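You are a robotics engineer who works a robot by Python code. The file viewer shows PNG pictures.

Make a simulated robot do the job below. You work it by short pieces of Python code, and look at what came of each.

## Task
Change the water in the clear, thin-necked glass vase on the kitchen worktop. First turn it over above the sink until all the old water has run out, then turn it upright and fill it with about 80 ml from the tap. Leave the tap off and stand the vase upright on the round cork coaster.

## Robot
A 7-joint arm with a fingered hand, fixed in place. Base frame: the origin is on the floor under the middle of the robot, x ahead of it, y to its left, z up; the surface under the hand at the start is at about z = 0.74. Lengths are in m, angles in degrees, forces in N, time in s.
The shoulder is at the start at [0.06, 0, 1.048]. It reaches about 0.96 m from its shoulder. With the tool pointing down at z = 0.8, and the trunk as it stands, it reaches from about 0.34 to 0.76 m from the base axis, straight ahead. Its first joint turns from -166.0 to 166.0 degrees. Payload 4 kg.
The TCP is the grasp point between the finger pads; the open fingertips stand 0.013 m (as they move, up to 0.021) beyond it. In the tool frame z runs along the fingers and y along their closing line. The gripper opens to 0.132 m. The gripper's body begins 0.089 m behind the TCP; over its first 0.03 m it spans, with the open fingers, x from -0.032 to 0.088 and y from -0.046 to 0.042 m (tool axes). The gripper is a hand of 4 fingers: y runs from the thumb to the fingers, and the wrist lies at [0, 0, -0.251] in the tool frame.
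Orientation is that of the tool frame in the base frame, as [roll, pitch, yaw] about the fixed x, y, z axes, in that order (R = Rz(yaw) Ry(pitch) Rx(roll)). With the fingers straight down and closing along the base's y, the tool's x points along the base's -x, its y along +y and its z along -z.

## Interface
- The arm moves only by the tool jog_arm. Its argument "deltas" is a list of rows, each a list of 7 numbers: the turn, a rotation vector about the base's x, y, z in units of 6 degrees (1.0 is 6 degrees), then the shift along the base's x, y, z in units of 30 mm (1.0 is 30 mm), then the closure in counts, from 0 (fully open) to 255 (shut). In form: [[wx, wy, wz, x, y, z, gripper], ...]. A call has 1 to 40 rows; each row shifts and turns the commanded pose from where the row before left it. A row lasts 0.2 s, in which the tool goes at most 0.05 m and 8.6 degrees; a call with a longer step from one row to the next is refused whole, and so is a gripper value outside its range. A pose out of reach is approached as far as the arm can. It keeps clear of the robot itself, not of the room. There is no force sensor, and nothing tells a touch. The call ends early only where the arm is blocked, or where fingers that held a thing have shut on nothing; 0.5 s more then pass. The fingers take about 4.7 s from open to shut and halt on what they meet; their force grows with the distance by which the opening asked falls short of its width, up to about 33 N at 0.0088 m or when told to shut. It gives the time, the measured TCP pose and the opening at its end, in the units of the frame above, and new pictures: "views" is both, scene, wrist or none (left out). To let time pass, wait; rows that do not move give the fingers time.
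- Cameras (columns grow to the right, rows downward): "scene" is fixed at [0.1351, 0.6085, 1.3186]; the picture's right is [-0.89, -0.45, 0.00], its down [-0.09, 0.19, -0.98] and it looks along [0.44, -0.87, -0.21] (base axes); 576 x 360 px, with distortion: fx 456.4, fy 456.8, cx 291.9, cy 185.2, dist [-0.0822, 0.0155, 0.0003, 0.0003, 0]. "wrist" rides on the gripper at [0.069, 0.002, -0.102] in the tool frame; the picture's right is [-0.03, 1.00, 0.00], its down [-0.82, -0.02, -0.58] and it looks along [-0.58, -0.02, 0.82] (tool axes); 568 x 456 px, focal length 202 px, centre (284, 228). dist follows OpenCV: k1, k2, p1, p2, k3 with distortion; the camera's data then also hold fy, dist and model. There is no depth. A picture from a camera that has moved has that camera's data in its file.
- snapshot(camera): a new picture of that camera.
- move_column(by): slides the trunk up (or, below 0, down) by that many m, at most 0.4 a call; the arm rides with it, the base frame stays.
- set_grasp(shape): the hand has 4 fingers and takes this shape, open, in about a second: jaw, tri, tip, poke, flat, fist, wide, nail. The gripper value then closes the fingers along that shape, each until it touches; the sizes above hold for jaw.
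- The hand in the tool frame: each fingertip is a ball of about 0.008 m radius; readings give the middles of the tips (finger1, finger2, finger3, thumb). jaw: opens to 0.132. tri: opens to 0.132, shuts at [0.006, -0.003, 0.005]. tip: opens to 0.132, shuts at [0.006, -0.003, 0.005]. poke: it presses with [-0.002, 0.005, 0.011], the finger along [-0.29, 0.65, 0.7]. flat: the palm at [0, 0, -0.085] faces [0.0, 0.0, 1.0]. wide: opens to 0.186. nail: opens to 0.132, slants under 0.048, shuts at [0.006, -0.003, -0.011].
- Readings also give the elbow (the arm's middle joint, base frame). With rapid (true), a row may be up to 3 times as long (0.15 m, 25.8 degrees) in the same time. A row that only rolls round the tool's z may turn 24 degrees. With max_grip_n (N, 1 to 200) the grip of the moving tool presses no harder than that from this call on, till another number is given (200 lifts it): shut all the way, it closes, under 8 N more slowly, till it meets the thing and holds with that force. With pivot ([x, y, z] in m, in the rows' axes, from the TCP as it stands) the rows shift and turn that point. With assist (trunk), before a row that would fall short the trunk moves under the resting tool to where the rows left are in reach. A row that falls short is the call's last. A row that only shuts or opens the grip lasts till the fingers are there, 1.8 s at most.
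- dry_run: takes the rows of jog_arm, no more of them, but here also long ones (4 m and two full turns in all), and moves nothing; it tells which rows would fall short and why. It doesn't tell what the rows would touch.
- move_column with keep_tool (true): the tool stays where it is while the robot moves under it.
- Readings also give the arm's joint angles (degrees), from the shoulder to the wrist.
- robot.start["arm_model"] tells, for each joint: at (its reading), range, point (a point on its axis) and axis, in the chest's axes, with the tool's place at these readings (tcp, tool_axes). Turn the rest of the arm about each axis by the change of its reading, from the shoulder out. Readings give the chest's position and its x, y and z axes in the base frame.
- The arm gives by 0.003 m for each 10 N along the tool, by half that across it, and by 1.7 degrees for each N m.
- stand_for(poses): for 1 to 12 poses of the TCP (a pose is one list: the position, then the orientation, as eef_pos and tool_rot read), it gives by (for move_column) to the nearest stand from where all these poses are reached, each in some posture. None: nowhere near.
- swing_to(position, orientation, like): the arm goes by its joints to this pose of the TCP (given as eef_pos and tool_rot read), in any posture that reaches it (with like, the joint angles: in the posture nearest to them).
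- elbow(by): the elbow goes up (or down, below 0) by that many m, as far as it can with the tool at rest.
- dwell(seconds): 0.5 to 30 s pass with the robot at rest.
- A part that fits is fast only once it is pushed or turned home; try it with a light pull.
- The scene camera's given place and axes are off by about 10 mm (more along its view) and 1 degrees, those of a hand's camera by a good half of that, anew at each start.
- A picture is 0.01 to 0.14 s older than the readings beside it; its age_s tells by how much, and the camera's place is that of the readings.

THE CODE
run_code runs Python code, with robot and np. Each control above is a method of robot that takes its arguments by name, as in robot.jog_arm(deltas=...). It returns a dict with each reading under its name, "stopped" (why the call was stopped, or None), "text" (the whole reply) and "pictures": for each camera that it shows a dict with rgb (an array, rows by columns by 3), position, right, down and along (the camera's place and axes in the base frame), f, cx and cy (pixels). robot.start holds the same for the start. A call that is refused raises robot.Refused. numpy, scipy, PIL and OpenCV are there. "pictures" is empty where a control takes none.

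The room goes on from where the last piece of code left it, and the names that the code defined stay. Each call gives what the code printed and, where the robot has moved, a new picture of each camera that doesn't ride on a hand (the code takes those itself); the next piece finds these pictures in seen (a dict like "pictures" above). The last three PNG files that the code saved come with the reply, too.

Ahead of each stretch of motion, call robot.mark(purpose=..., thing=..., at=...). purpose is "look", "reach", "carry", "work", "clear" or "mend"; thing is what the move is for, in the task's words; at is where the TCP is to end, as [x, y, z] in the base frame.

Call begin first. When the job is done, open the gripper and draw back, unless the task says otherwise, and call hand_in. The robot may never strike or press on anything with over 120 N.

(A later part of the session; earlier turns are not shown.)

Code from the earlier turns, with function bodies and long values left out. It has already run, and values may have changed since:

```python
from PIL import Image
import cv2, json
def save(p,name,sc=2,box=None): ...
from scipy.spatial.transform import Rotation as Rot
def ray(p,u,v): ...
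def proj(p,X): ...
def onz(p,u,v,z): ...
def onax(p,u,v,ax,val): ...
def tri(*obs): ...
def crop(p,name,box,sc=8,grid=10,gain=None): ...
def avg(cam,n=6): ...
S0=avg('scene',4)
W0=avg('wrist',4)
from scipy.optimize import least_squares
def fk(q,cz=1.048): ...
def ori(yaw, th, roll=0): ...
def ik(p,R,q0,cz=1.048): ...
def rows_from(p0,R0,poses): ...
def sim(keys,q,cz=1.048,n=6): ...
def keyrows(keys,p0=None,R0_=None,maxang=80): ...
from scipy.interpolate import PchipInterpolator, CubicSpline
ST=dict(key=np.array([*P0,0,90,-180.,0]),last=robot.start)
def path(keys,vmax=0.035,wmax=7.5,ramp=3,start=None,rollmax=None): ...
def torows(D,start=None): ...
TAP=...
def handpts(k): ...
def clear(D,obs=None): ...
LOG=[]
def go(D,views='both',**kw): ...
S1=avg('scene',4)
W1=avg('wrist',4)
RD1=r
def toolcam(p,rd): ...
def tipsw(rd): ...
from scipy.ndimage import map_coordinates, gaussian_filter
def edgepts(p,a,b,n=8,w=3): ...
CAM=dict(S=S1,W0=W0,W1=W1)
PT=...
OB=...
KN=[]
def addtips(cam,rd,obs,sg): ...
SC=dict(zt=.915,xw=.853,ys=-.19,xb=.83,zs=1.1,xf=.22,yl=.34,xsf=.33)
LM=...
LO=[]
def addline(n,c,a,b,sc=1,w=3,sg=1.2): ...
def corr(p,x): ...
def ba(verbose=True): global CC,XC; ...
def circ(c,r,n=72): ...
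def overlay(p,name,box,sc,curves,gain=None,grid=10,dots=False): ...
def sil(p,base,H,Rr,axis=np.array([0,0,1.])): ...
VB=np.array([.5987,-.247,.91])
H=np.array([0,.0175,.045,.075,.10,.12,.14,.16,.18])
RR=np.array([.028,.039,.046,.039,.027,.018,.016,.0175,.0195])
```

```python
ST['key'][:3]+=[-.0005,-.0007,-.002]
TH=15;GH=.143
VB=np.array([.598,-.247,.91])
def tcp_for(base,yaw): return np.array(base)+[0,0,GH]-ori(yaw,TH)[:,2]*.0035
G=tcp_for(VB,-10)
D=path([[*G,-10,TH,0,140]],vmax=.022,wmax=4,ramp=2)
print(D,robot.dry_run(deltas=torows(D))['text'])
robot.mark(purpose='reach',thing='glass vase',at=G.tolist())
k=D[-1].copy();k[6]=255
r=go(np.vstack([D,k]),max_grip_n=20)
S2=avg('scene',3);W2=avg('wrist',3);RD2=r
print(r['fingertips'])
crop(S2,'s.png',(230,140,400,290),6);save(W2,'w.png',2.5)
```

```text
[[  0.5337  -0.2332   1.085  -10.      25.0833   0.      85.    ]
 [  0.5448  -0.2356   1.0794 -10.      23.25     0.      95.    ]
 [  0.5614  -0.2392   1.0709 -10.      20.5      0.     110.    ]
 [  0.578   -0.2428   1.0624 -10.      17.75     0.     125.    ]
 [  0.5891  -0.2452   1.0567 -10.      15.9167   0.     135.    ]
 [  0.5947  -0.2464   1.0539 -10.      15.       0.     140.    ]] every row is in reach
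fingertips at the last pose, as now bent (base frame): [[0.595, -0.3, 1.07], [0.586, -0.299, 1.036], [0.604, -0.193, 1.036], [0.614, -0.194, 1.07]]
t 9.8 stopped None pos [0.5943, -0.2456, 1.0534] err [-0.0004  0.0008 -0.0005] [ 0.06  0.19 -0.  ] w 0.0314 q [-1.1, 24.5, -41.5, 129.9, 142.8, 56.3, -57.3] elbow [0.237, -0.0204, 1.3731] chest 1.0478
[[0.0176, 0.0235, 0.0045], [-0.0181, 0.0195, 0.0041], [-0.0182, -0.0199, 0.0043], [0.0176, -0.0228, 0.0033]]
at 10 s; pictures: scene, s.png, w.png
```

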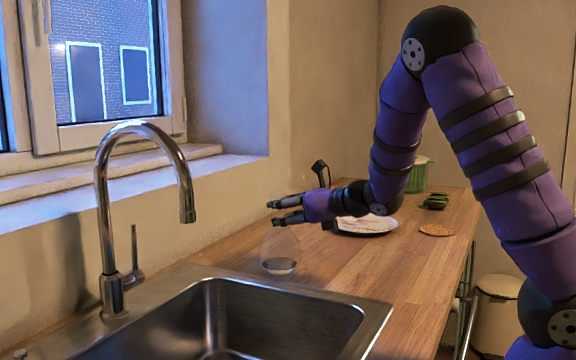

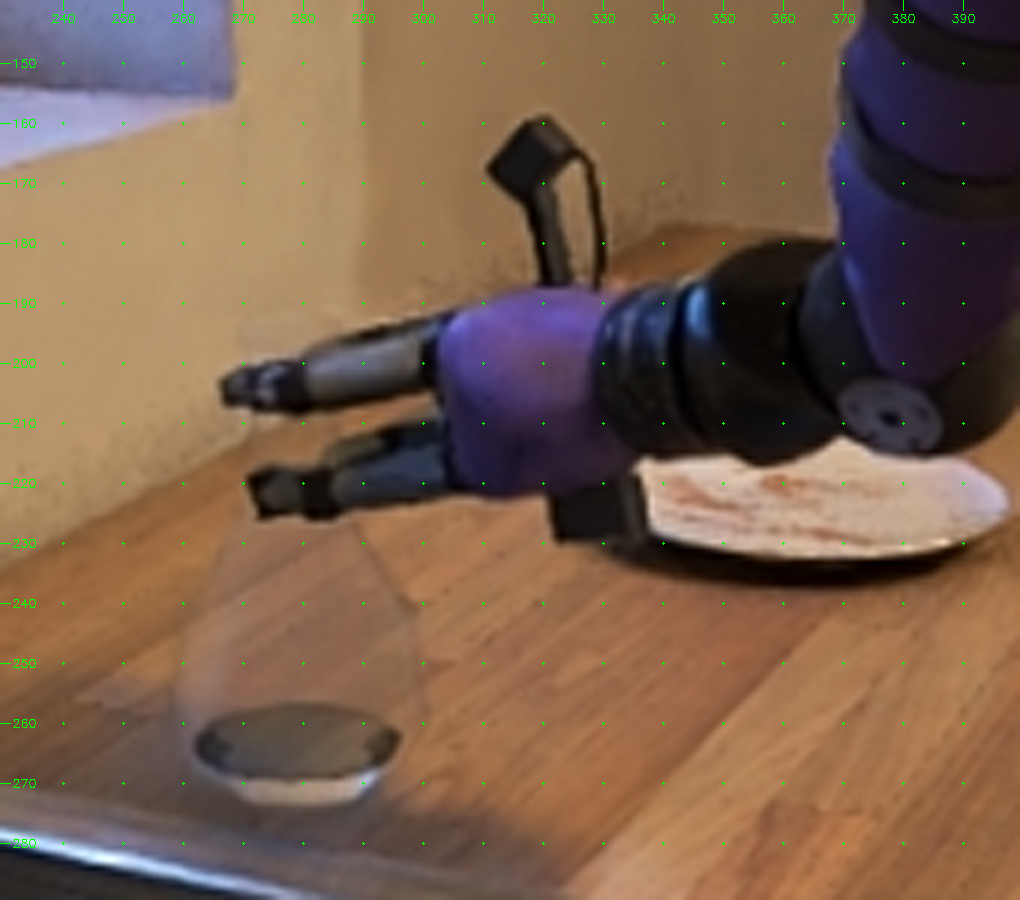

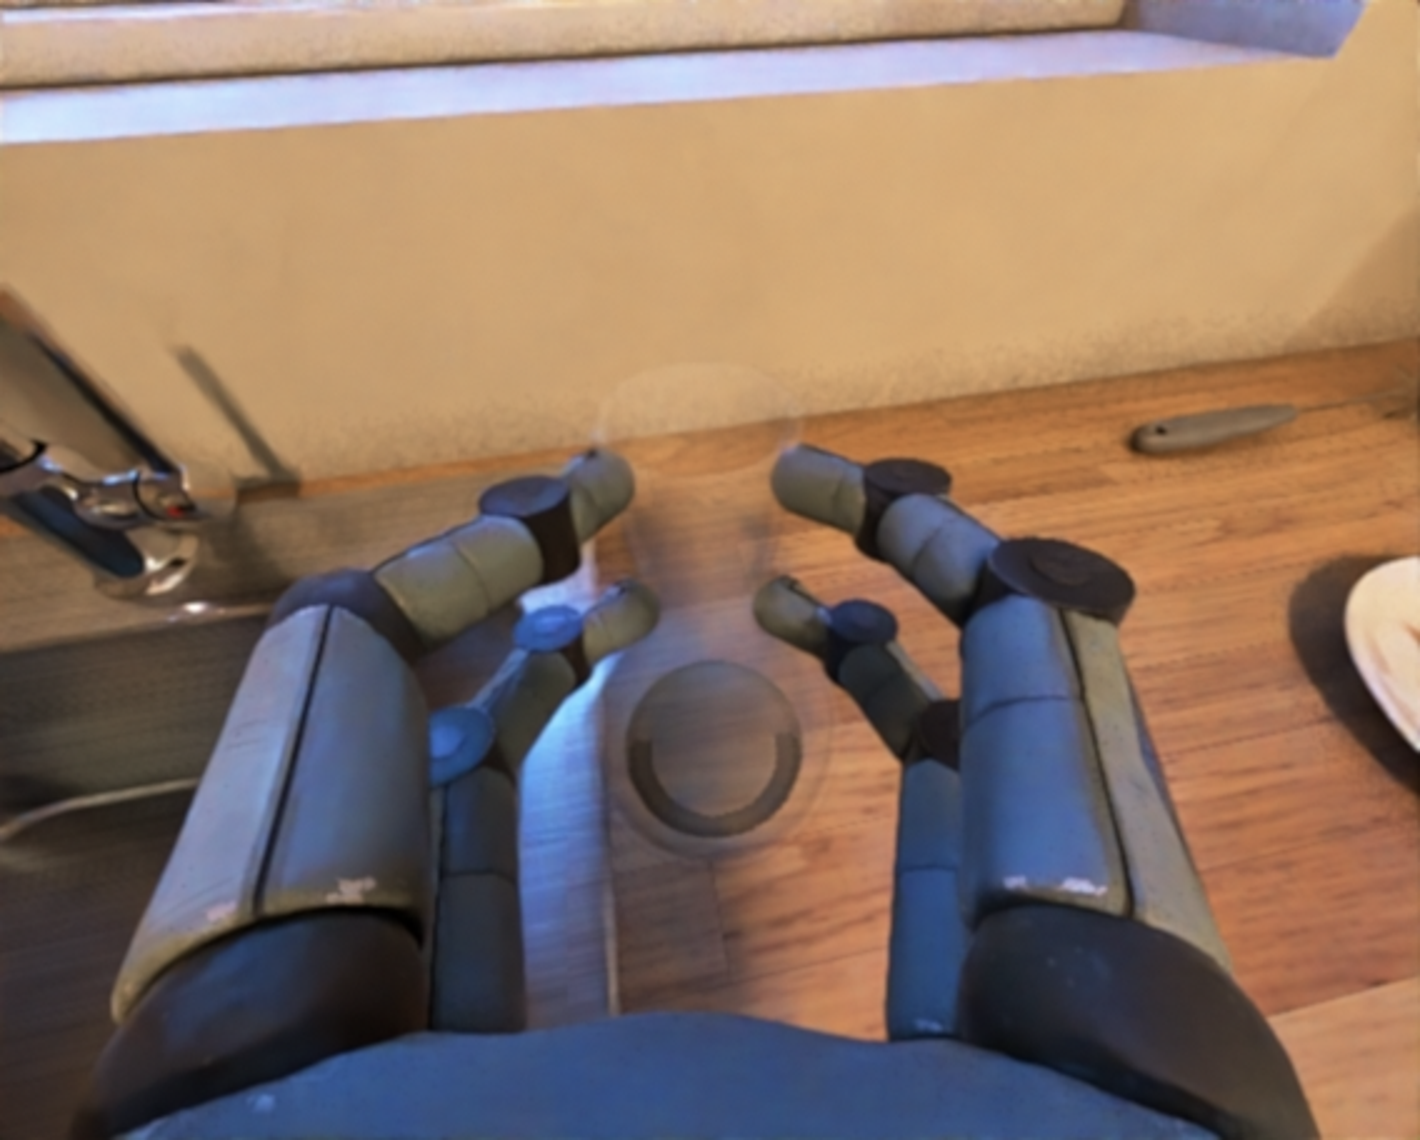

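```python
H=np.array([0,.008,.0175,.038,.075,.10,.12,.135,.16,.18]);RR=np.array([.028,.035,.041,.047,.038,.0255,.017,.015,.017,.0195])
for c,n,box,sc in((corr(S2,XC),'a.png',(235,180,325,285),10),(corr(W2,XC),'b.png',(215,130,355,355),5)):
    overlay(c,n,box,sc,[(sil(c,VB,H,RR),(255,0,0)),(circ(VB+[0,0,.18],.0195),(255,0,0)),(circ(VB+[0,0,.0175],.038),(255,255,0)),(circ(VB+[0,0,.004],.028),(255,0,255)),(tipsw(RD2),(0,255,255))],gain=2.)
S=corr(S1,XC)
for n,(u,v) in dict(rimf=(1040,1075),rimf2=(1090,970),rims=(900,872),rimb=(400,968),coaster=(1312,690),cl=(1257,688),cr=(1367,692)).items(): print(n,onz(S,u/3-.33,v/3-.33,.911 if 'rim' in n else .915))
print('spout',onax(S,187.4,222,1,.0724))
for sg in(1,-1):
    k0=ST['key']
    D=path([[.585,-.235,1.10,-5,15,0,255],[.52,-.02,1.075,35,15,0,255],[.51,0,1.01,45,13,90*sg,255],[.50,0,1.0,45,-5,180*sg,255]],vmax=.1,wmax=20)
    print(len(D),robot.dry_run(deltas=torows(D))['text'])
```

```text
rimf [0.3413 0.0162 0.911 ]
rimf2 [ 0.351  -0.0983  0.911 ]
rims [ 0.5101 -0.1712  0.911 ]
rimb [0.723 0.081 0.911]
coaster [ 0.3165 -0.6908  0.915 ]
cl [ 0.3663 -0.6754  0.915 ]
cr [ 0.2671 -0.7061  0.915 ]
spout [0.5896 0.0724 1.115 ]
15 every row is in reach
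fingertips at the last pose, as now bent (base frame): [[0.488, 0.021, 0.983], [0.488, 0.017, 1.019], [0.517, -0.011, 1.019], [0.521, -0.012, 0.983]]
16 every row is in reach
fingertips at the last pose, as now bent (base frame): [[0.488, 0.021, 0.983], [0.488, 0.017, 1.019], [0.517, -0.011, 1.019], [0.521, -0.012, 0.983]]
at 10 s; pictures: scene, a.png, b.png
```

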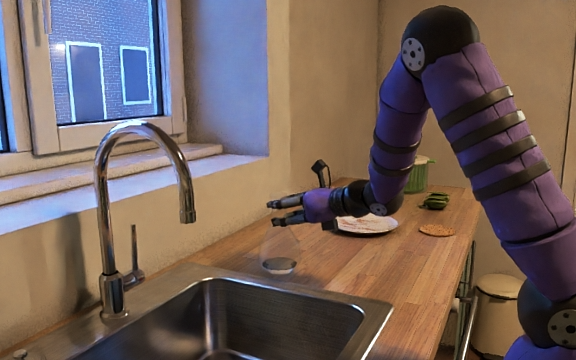

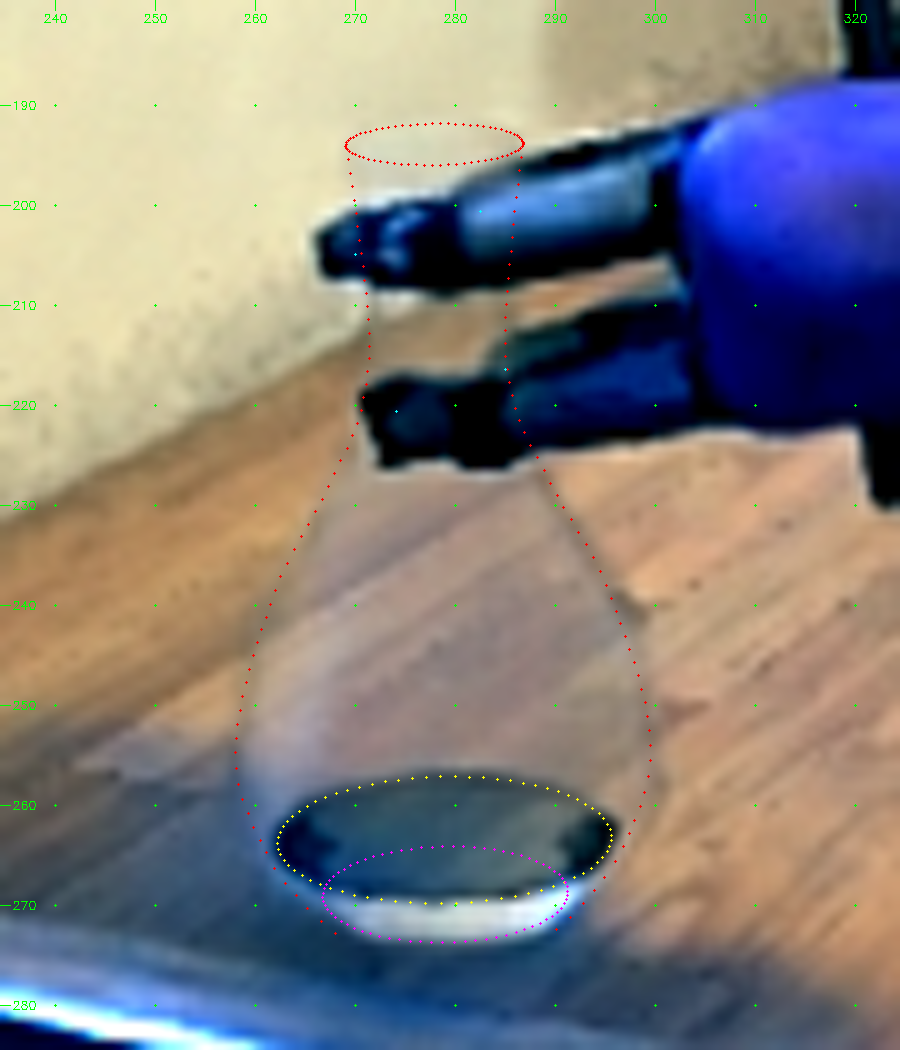

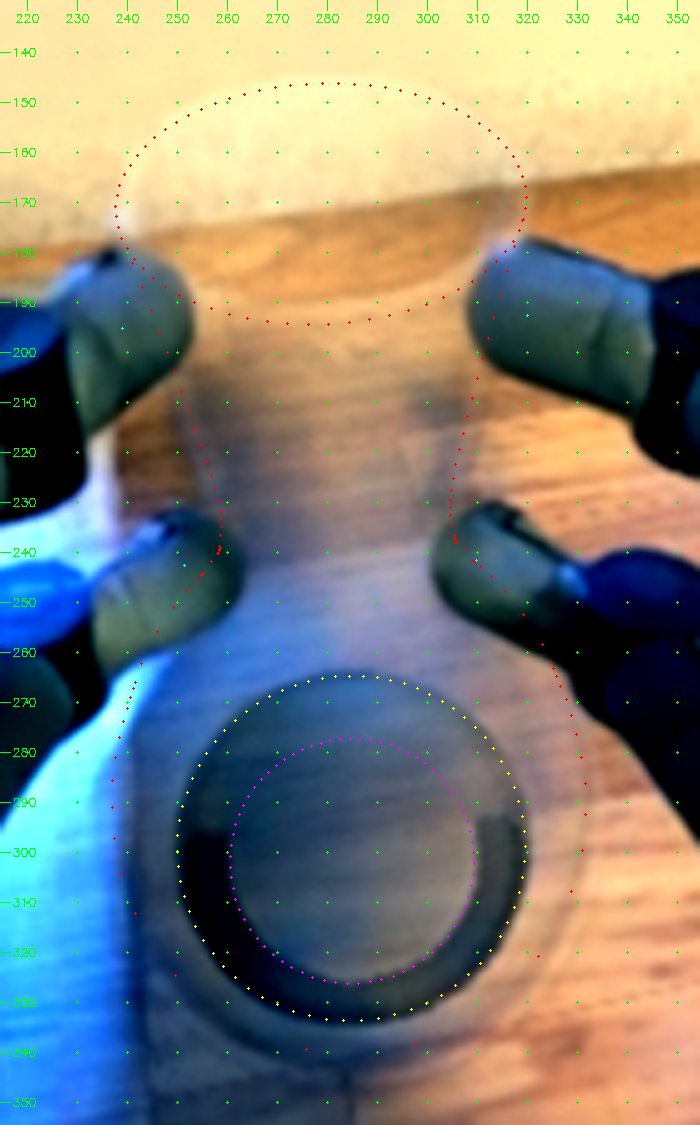

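```python
Rg=ori(*ST['key'][3:6]);BT=Rg.T@(VB-ST['key'][:3]);UT=Rg.T@[0,0,1]
D=path([[.590,-.238,1.088,-7,15,0,255],[.555,-.14,1.10,18,15,0,255],[.515,-.02,1.08,42,15,0,255]],vmax=.026,wmax=6,ramp=3)
print(len(D),clear(D),robot.dry_run(deltas=torows(D))['text'])
robot.mark(purpose='carry',thing='glass vase',at=D[-1][:3].tolist())
r=go(D)
S3=avg('scene',3);W3=avg('wrist',3);RD3=r
print(r['fingertips'])
save(S3,'s.png',3);save(W3,'w.png',2.5)
```

```text
14 [0.247 0.245 0.24  0.225 0.21  0.195 0.181 0.165 0.143 0.123 0.105 0.093 0.087 0.084] every row is in reach
fingertips at the last pose, as now bent (base frame): [[0.537, -0.031, 1.097], [0.528, -0.035, 1.062], [0.502, -0.004, 1.062], [0.507, 0.004, 1.097]]
t 13.1 stopped None pos [0.5151, -0.0198, 1.0803] err [0.0001 0.0002 0.0003] [ 0.09 -0.06  0.3 ] w 0.0319 q [1.7, 15.1, -35.3, 134.1, 96.0, 78.3, -54.7] elbow [0.1859, -0.0275, 1.3962] chest 1.0478
[[0.0176, 0.0235, 0.0045], [-0.0183, 0.0201, 0.005], [-0.0182, -0.0199, 0.0043], [0.0176, -0.0228, 0.0033]]
at 13 s; pictures: scene, s.png, w.png
```

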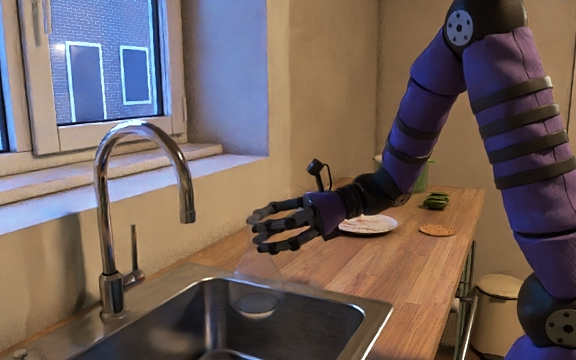

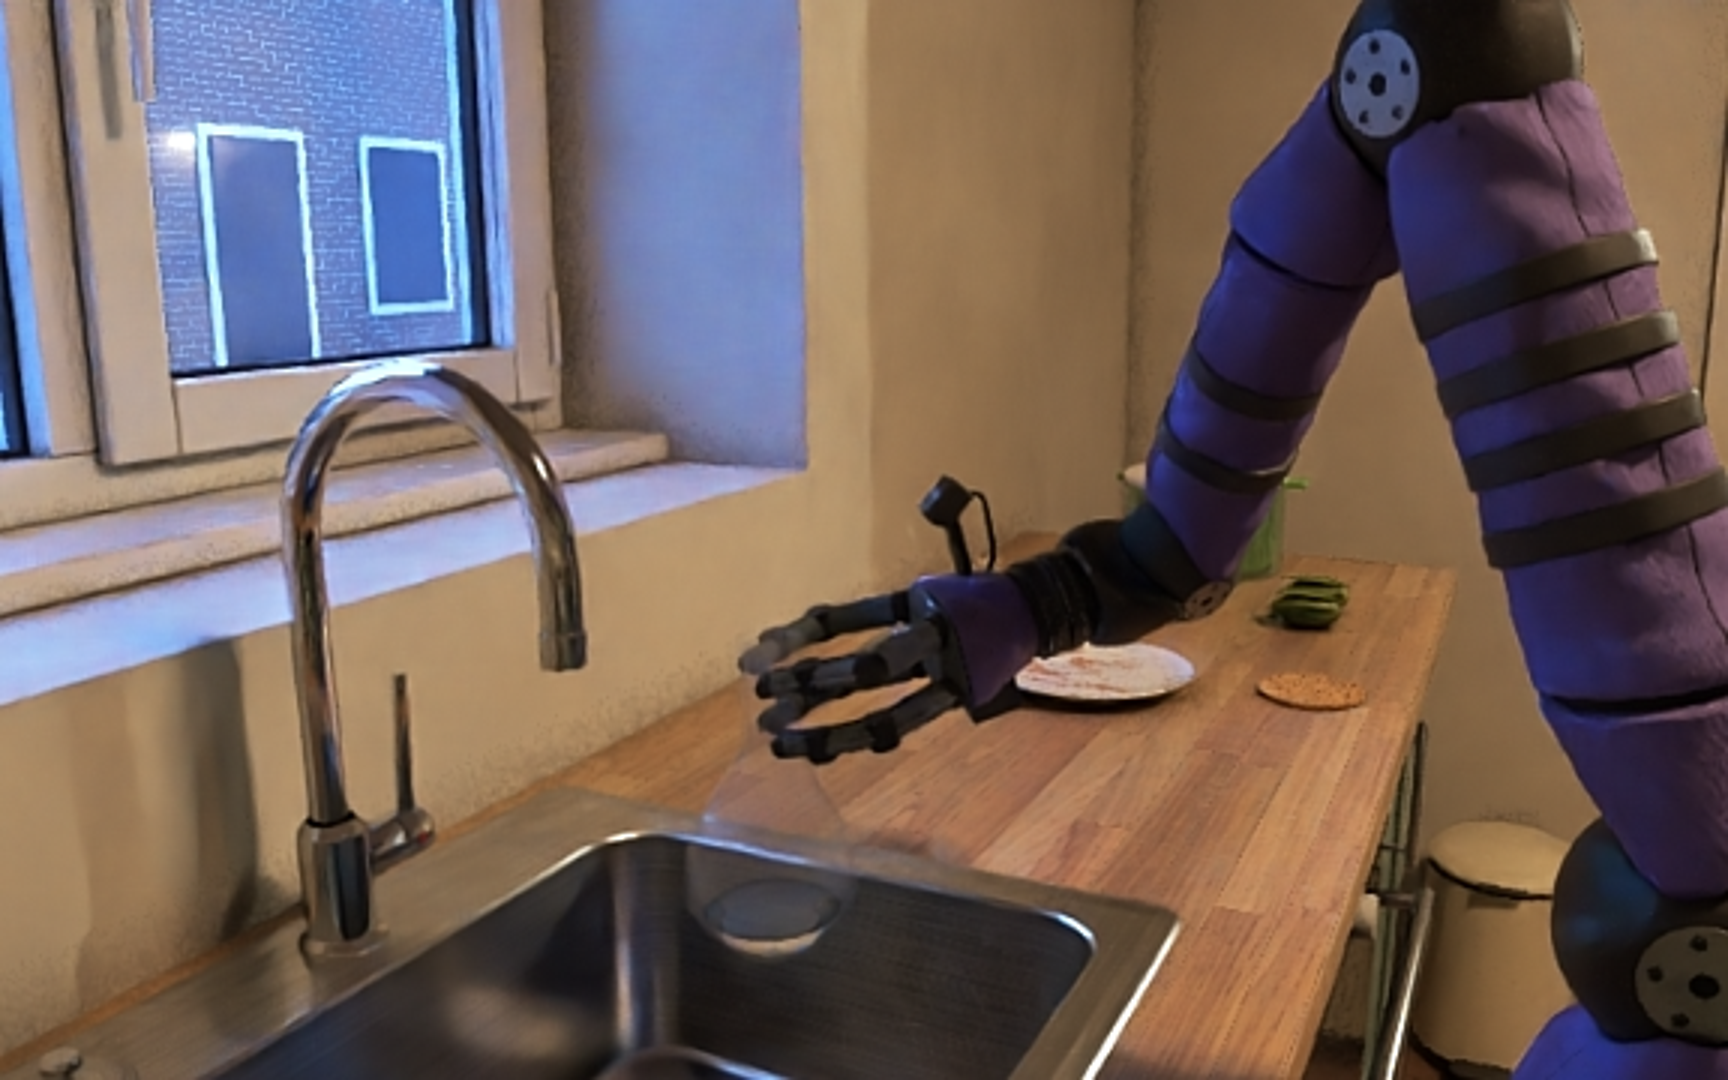

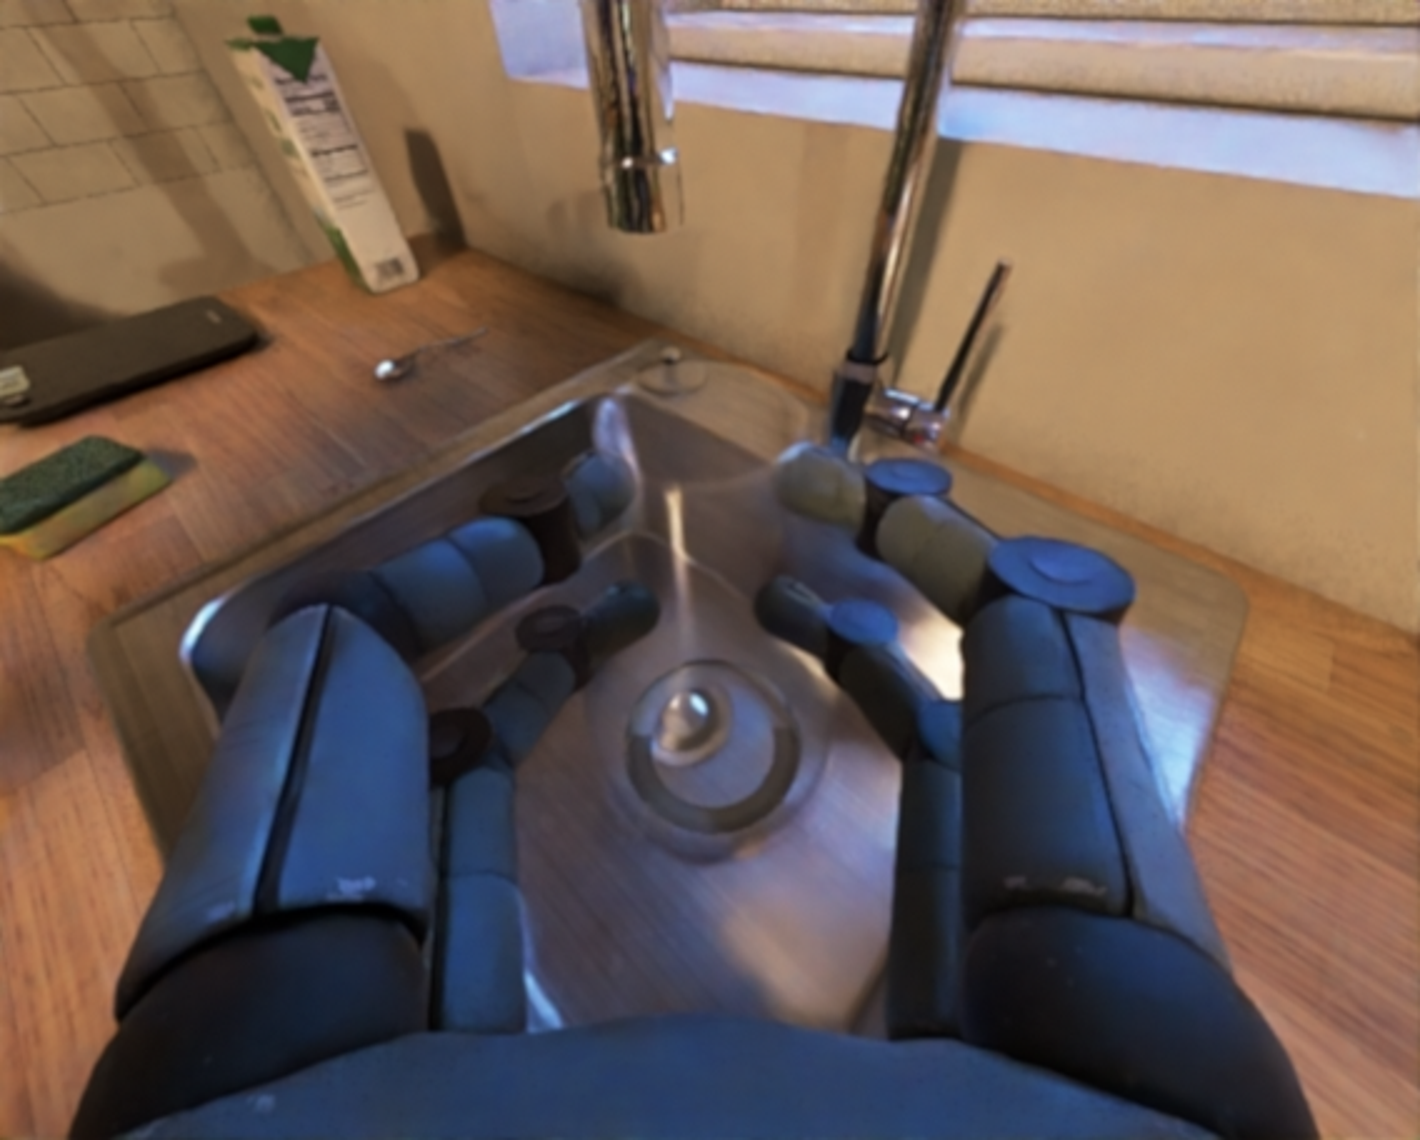

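```python
def vasepose(k):
    R=ori(*k[3:6]);return k[:3]+R@BT,R@UT
def vclear(D):
    T=np.array([p for p,r in TAP]);o=[]
    for k in D:
        b,u=vasepose(k);P=b+np.outer(H,u);o.append((np.linalg.norm(P[:,None]-T[None],axis=2)-RR[:,None]-.013).min())
    return np.array(o).round(3)
D=path([[.512,-.005,1.015,45,14,85,255],[.508,0,1.0,45,7,135,255],[.505,0,1.02,45,-8,180,255]],vmax=.02,wmax=6.2,ramp=3)
print(len(D),clear(D).min(),vclear(D).min());txt=robot.dry_run(deltas=torows(D))['text'];print(txt)
for k in D[::4]:
    b,u=vasepose(k);print(b,b+u*.18,np.degrees(np.arccos(u[2])).round())
if txt.startswith('every') and vclear(D).min()>.03:
    robot.mark(purpose='work',thing='glass vase: pour the old water into the sink',at=D[-1][:3].tolist())
    r=go(D);Sa=r['pictures']['scene']
    r=robot.dwell(seconds=2.5)
    S4=avg('scene',2);W4=avg('wrist',2);RD4=r
    print(r['fingertips'])
    crop(Sa,'a.png',(200,160,360,360),5);crop(S4,'s.png',(200,160,360,360),5);save(W4,'w.png',2)
```

```text
33 0.084 0.029
every row is in reach
fingertips at the last pose, as now bent (base frame): [[0.494, 0.022, 1.003], [0.493, 0.017, 1.039], [0.522, -0.012, 1.039], [0.526, -0.011, 1.003]]
[ 0.515  -0.0146  0.9345] [ 0.5181 -0.0181  1.1145] 1.0
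[0.4843 0.0257 0.924 ] [ 0.5256 -0.0231  1.0923] 21.0
[0.455  0.0709 0.935 ] [ 0.5321 -0.029   1.0634] 44.0
[0.4406 0.1051 0.9675] [ 0.5344 -0.0329  1.035 ] 68.0
[0.4439 0.1234 1.0129] [ 0.5319 -0.0336  1.0093] 91.0
[0.4604 0.1212 1.061 ] [ 0.5251 -0.0293  0.9862] 115.0
[0.484  0.0947 1.1066] [ 0.5166 -0.0214  0.9729] 138.0
[0.507  0.0486 1.1455] [ 0.5087 -0.0095  0.9752] 161.0
[0.5198 0.0148 1.1624] [ 0.5043 -0.0007  0.9838] 173.0
at 13 s; pictures: scene
```

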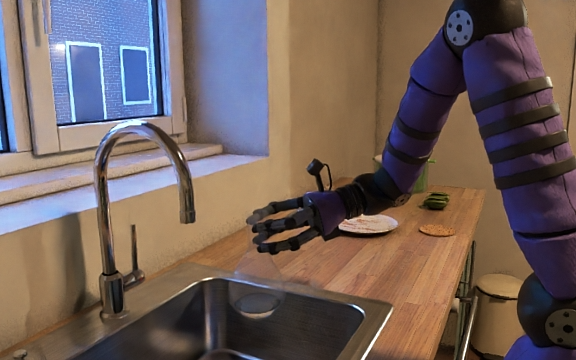

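```python
D=path([[.505,-.008,1.015,45,14,85,255],[.498,-.002,1.0,45,7,135,255],[.495,-.002,1.02,45,-8,180,255]],vmax=.02,wmax=6.2,ramp=3)
print(len(D),clear(D).min(),vclear(D).min());txt=robot.dry_run(deltas=torows(D))['text'];print(txt)
if txt.startswith('every') and vclear(D).min()>.03:
    robot.mark(purpose='work',thing='glass vase: pour the old water into the sink',at=D[-1][:3].tolist())
    r=go(D);Sa=r['pictures']['scene']
    r=robot.dwell(seconds=2.5)
    S4=avg('scene',2);W4=avg('wrist',2);RD4=r
    print(r['fingertips'])
    crop(Sa,'a.png',(200,160,360,360),5);crop(S4,'s.png',(200,160,360,360),5);save(W4,'w.png',2)
```

```text
33 0.085 0.039
every row is in reach
fingertips at the last pose, as now bent (base frame): [[0.484, 0.02, 1.003], [0.483, 0.015, 1.039], [0.512, -0.014, 1.039], [0.516, -0.013, 1.003]]
t 19.9 stopped None pos [0.4957, -0.0013, 1.021] err [0.0007 0.0007 0.001 ] [ 0.01 -0.13 -0.21] w 0.0319 q [28.2, 38.9, -6.8, 138.6, 102.4, 101.6, 93.5] elbow [0.2874, -0.1286, 1.314] chest 1.0481
[[0.0176, 0.0235, 0.0045], [-0.0183, 0.0201, 0.005], [-0.0182, -0.0199, 0.0043], [0.0192, -0.0226, 0.0044]]
at 22 s; pictures: scene, a.png, s.png, w.png
```

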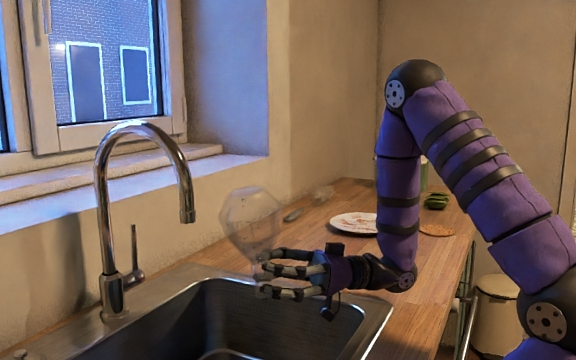

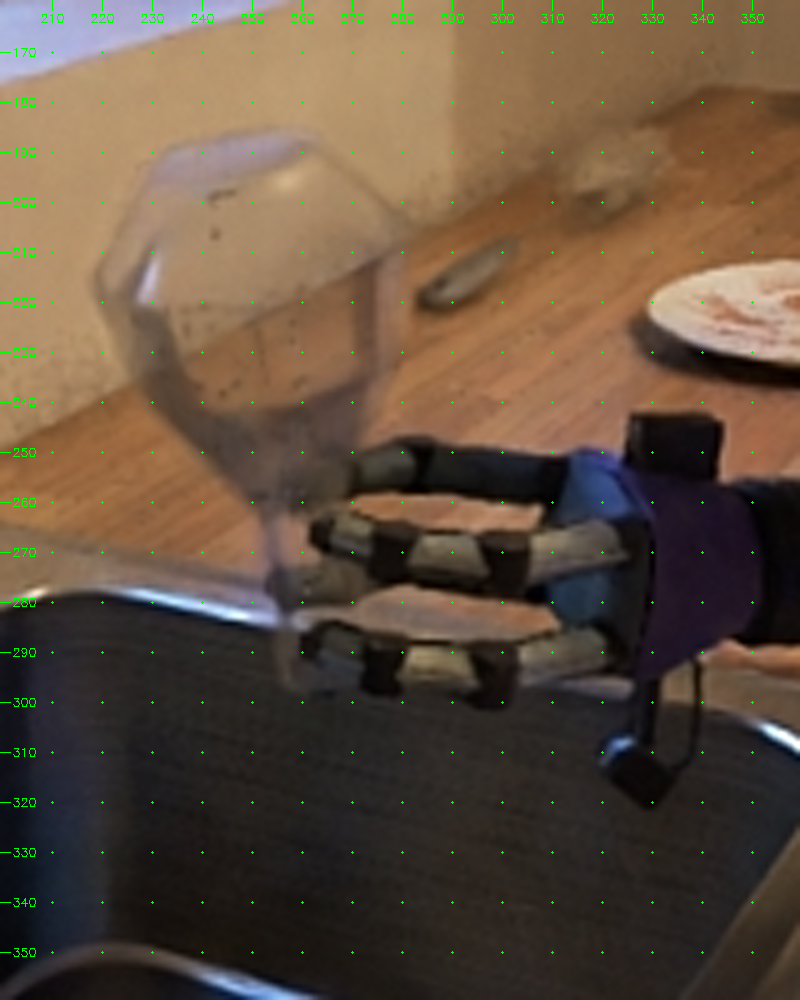

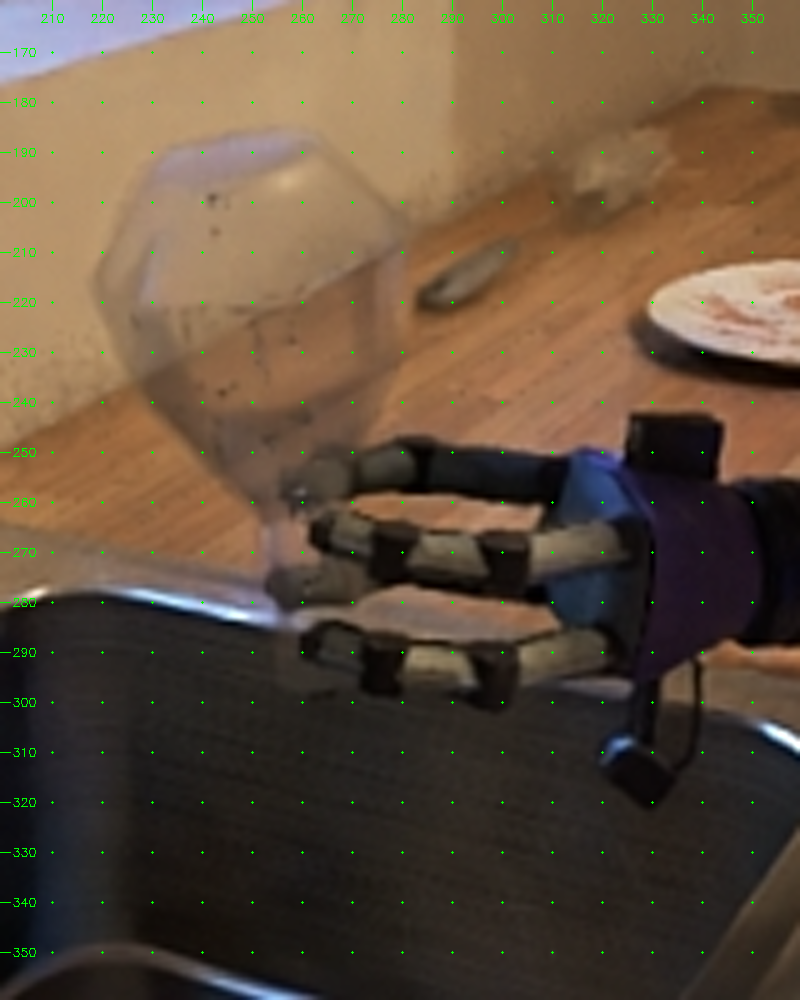

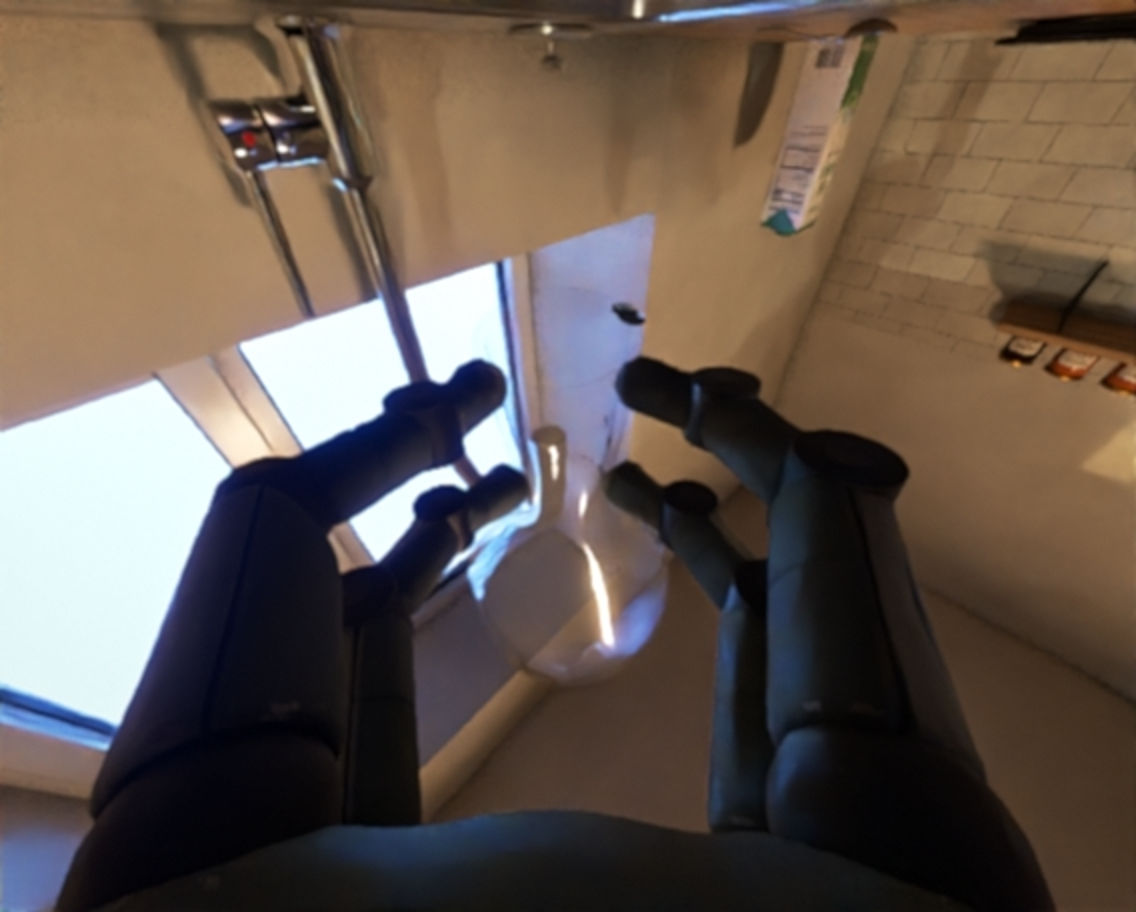

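```python
b,u=vasepose(ST['key'])
S4=avg('scene',4);W4b=avg('wrist',4)
print(robot.snapshot(camera='scene')['text'][:200])
overlay(corr(S4,XC),'a.png',(205,175,305,325),7,[(sil(corr(S4,XC),b,H,RR,u),(255,0,0))],gain=1.8)
crop(W4b,'b.png',(215,125,355,355),5,gain=1.5)
crop(W4b,'c.png',(90,0,200,170),6)
```

```text
taken
at 22 s; pictures: a.png, b.png, c.png
```

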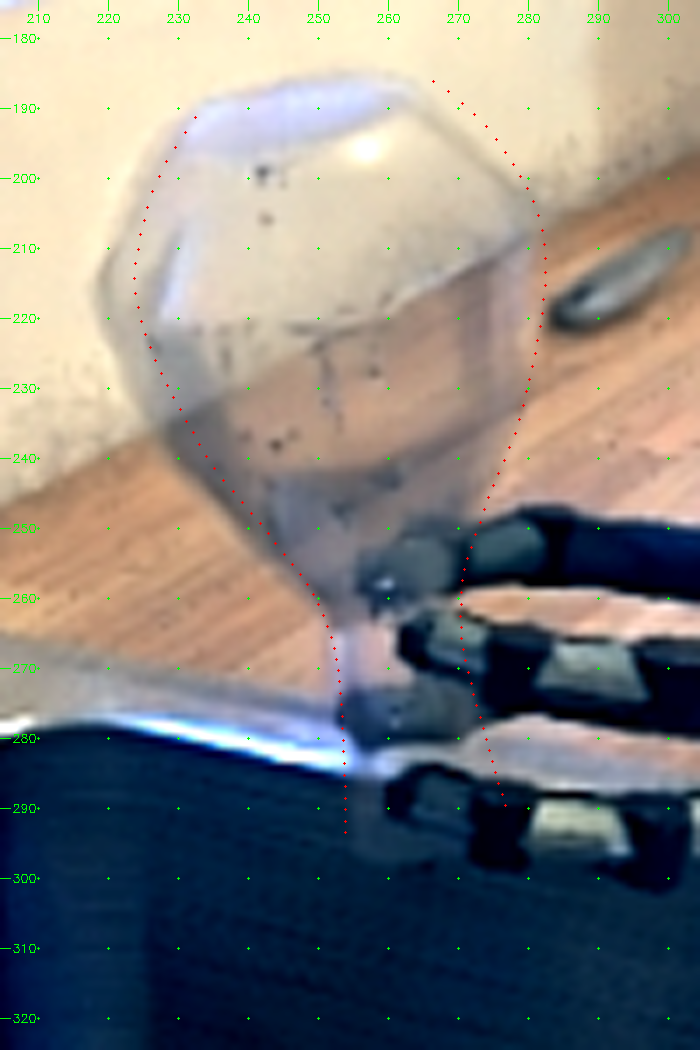

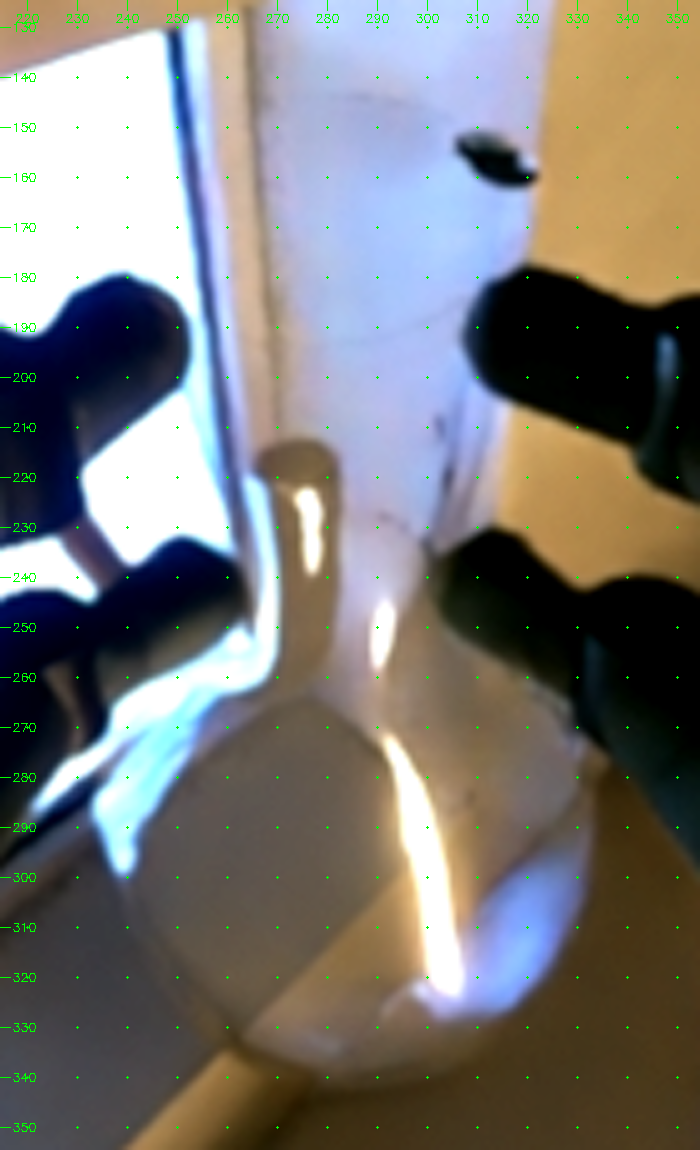

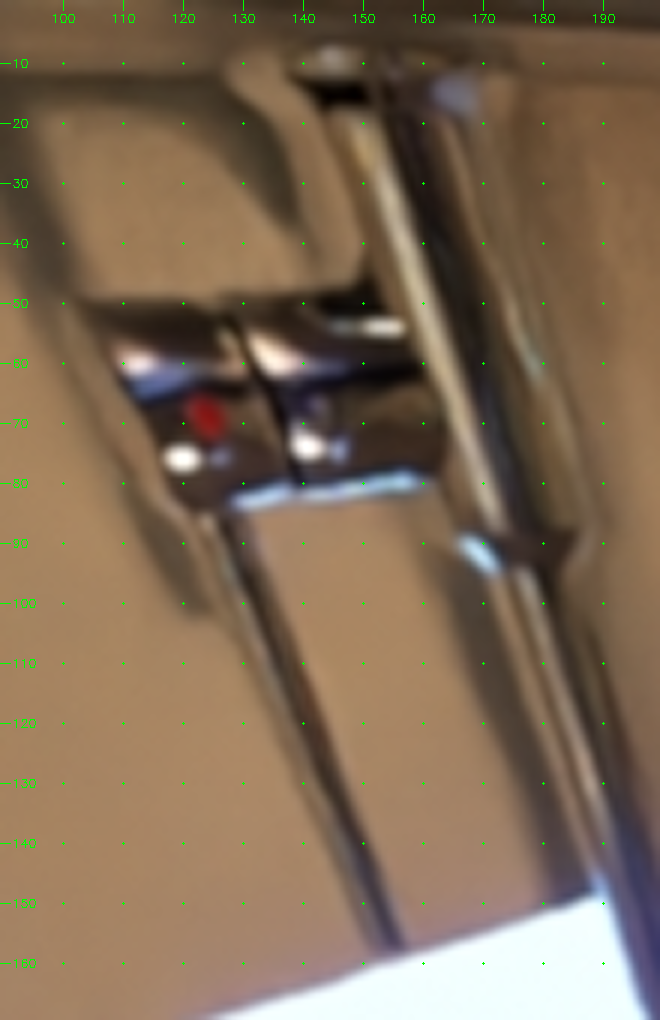

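```python
W4a=LOG[-1]['pictures']['wrist']
r=robot.dwell(seconds=2);W4c=avg('wrist',2)
save(np.hstack([p['rgb'][120:260,230:340] for p in(W4a,W4b,W4c)]),'a.png',5)
crop(W3,'b.png',(215,0,430,195),6)
crop(S3,'c.png',(150,120,215,235),10,grid=5)
```

```text
at 24 s; pictures: scene, a.png, b.png, c.png
```

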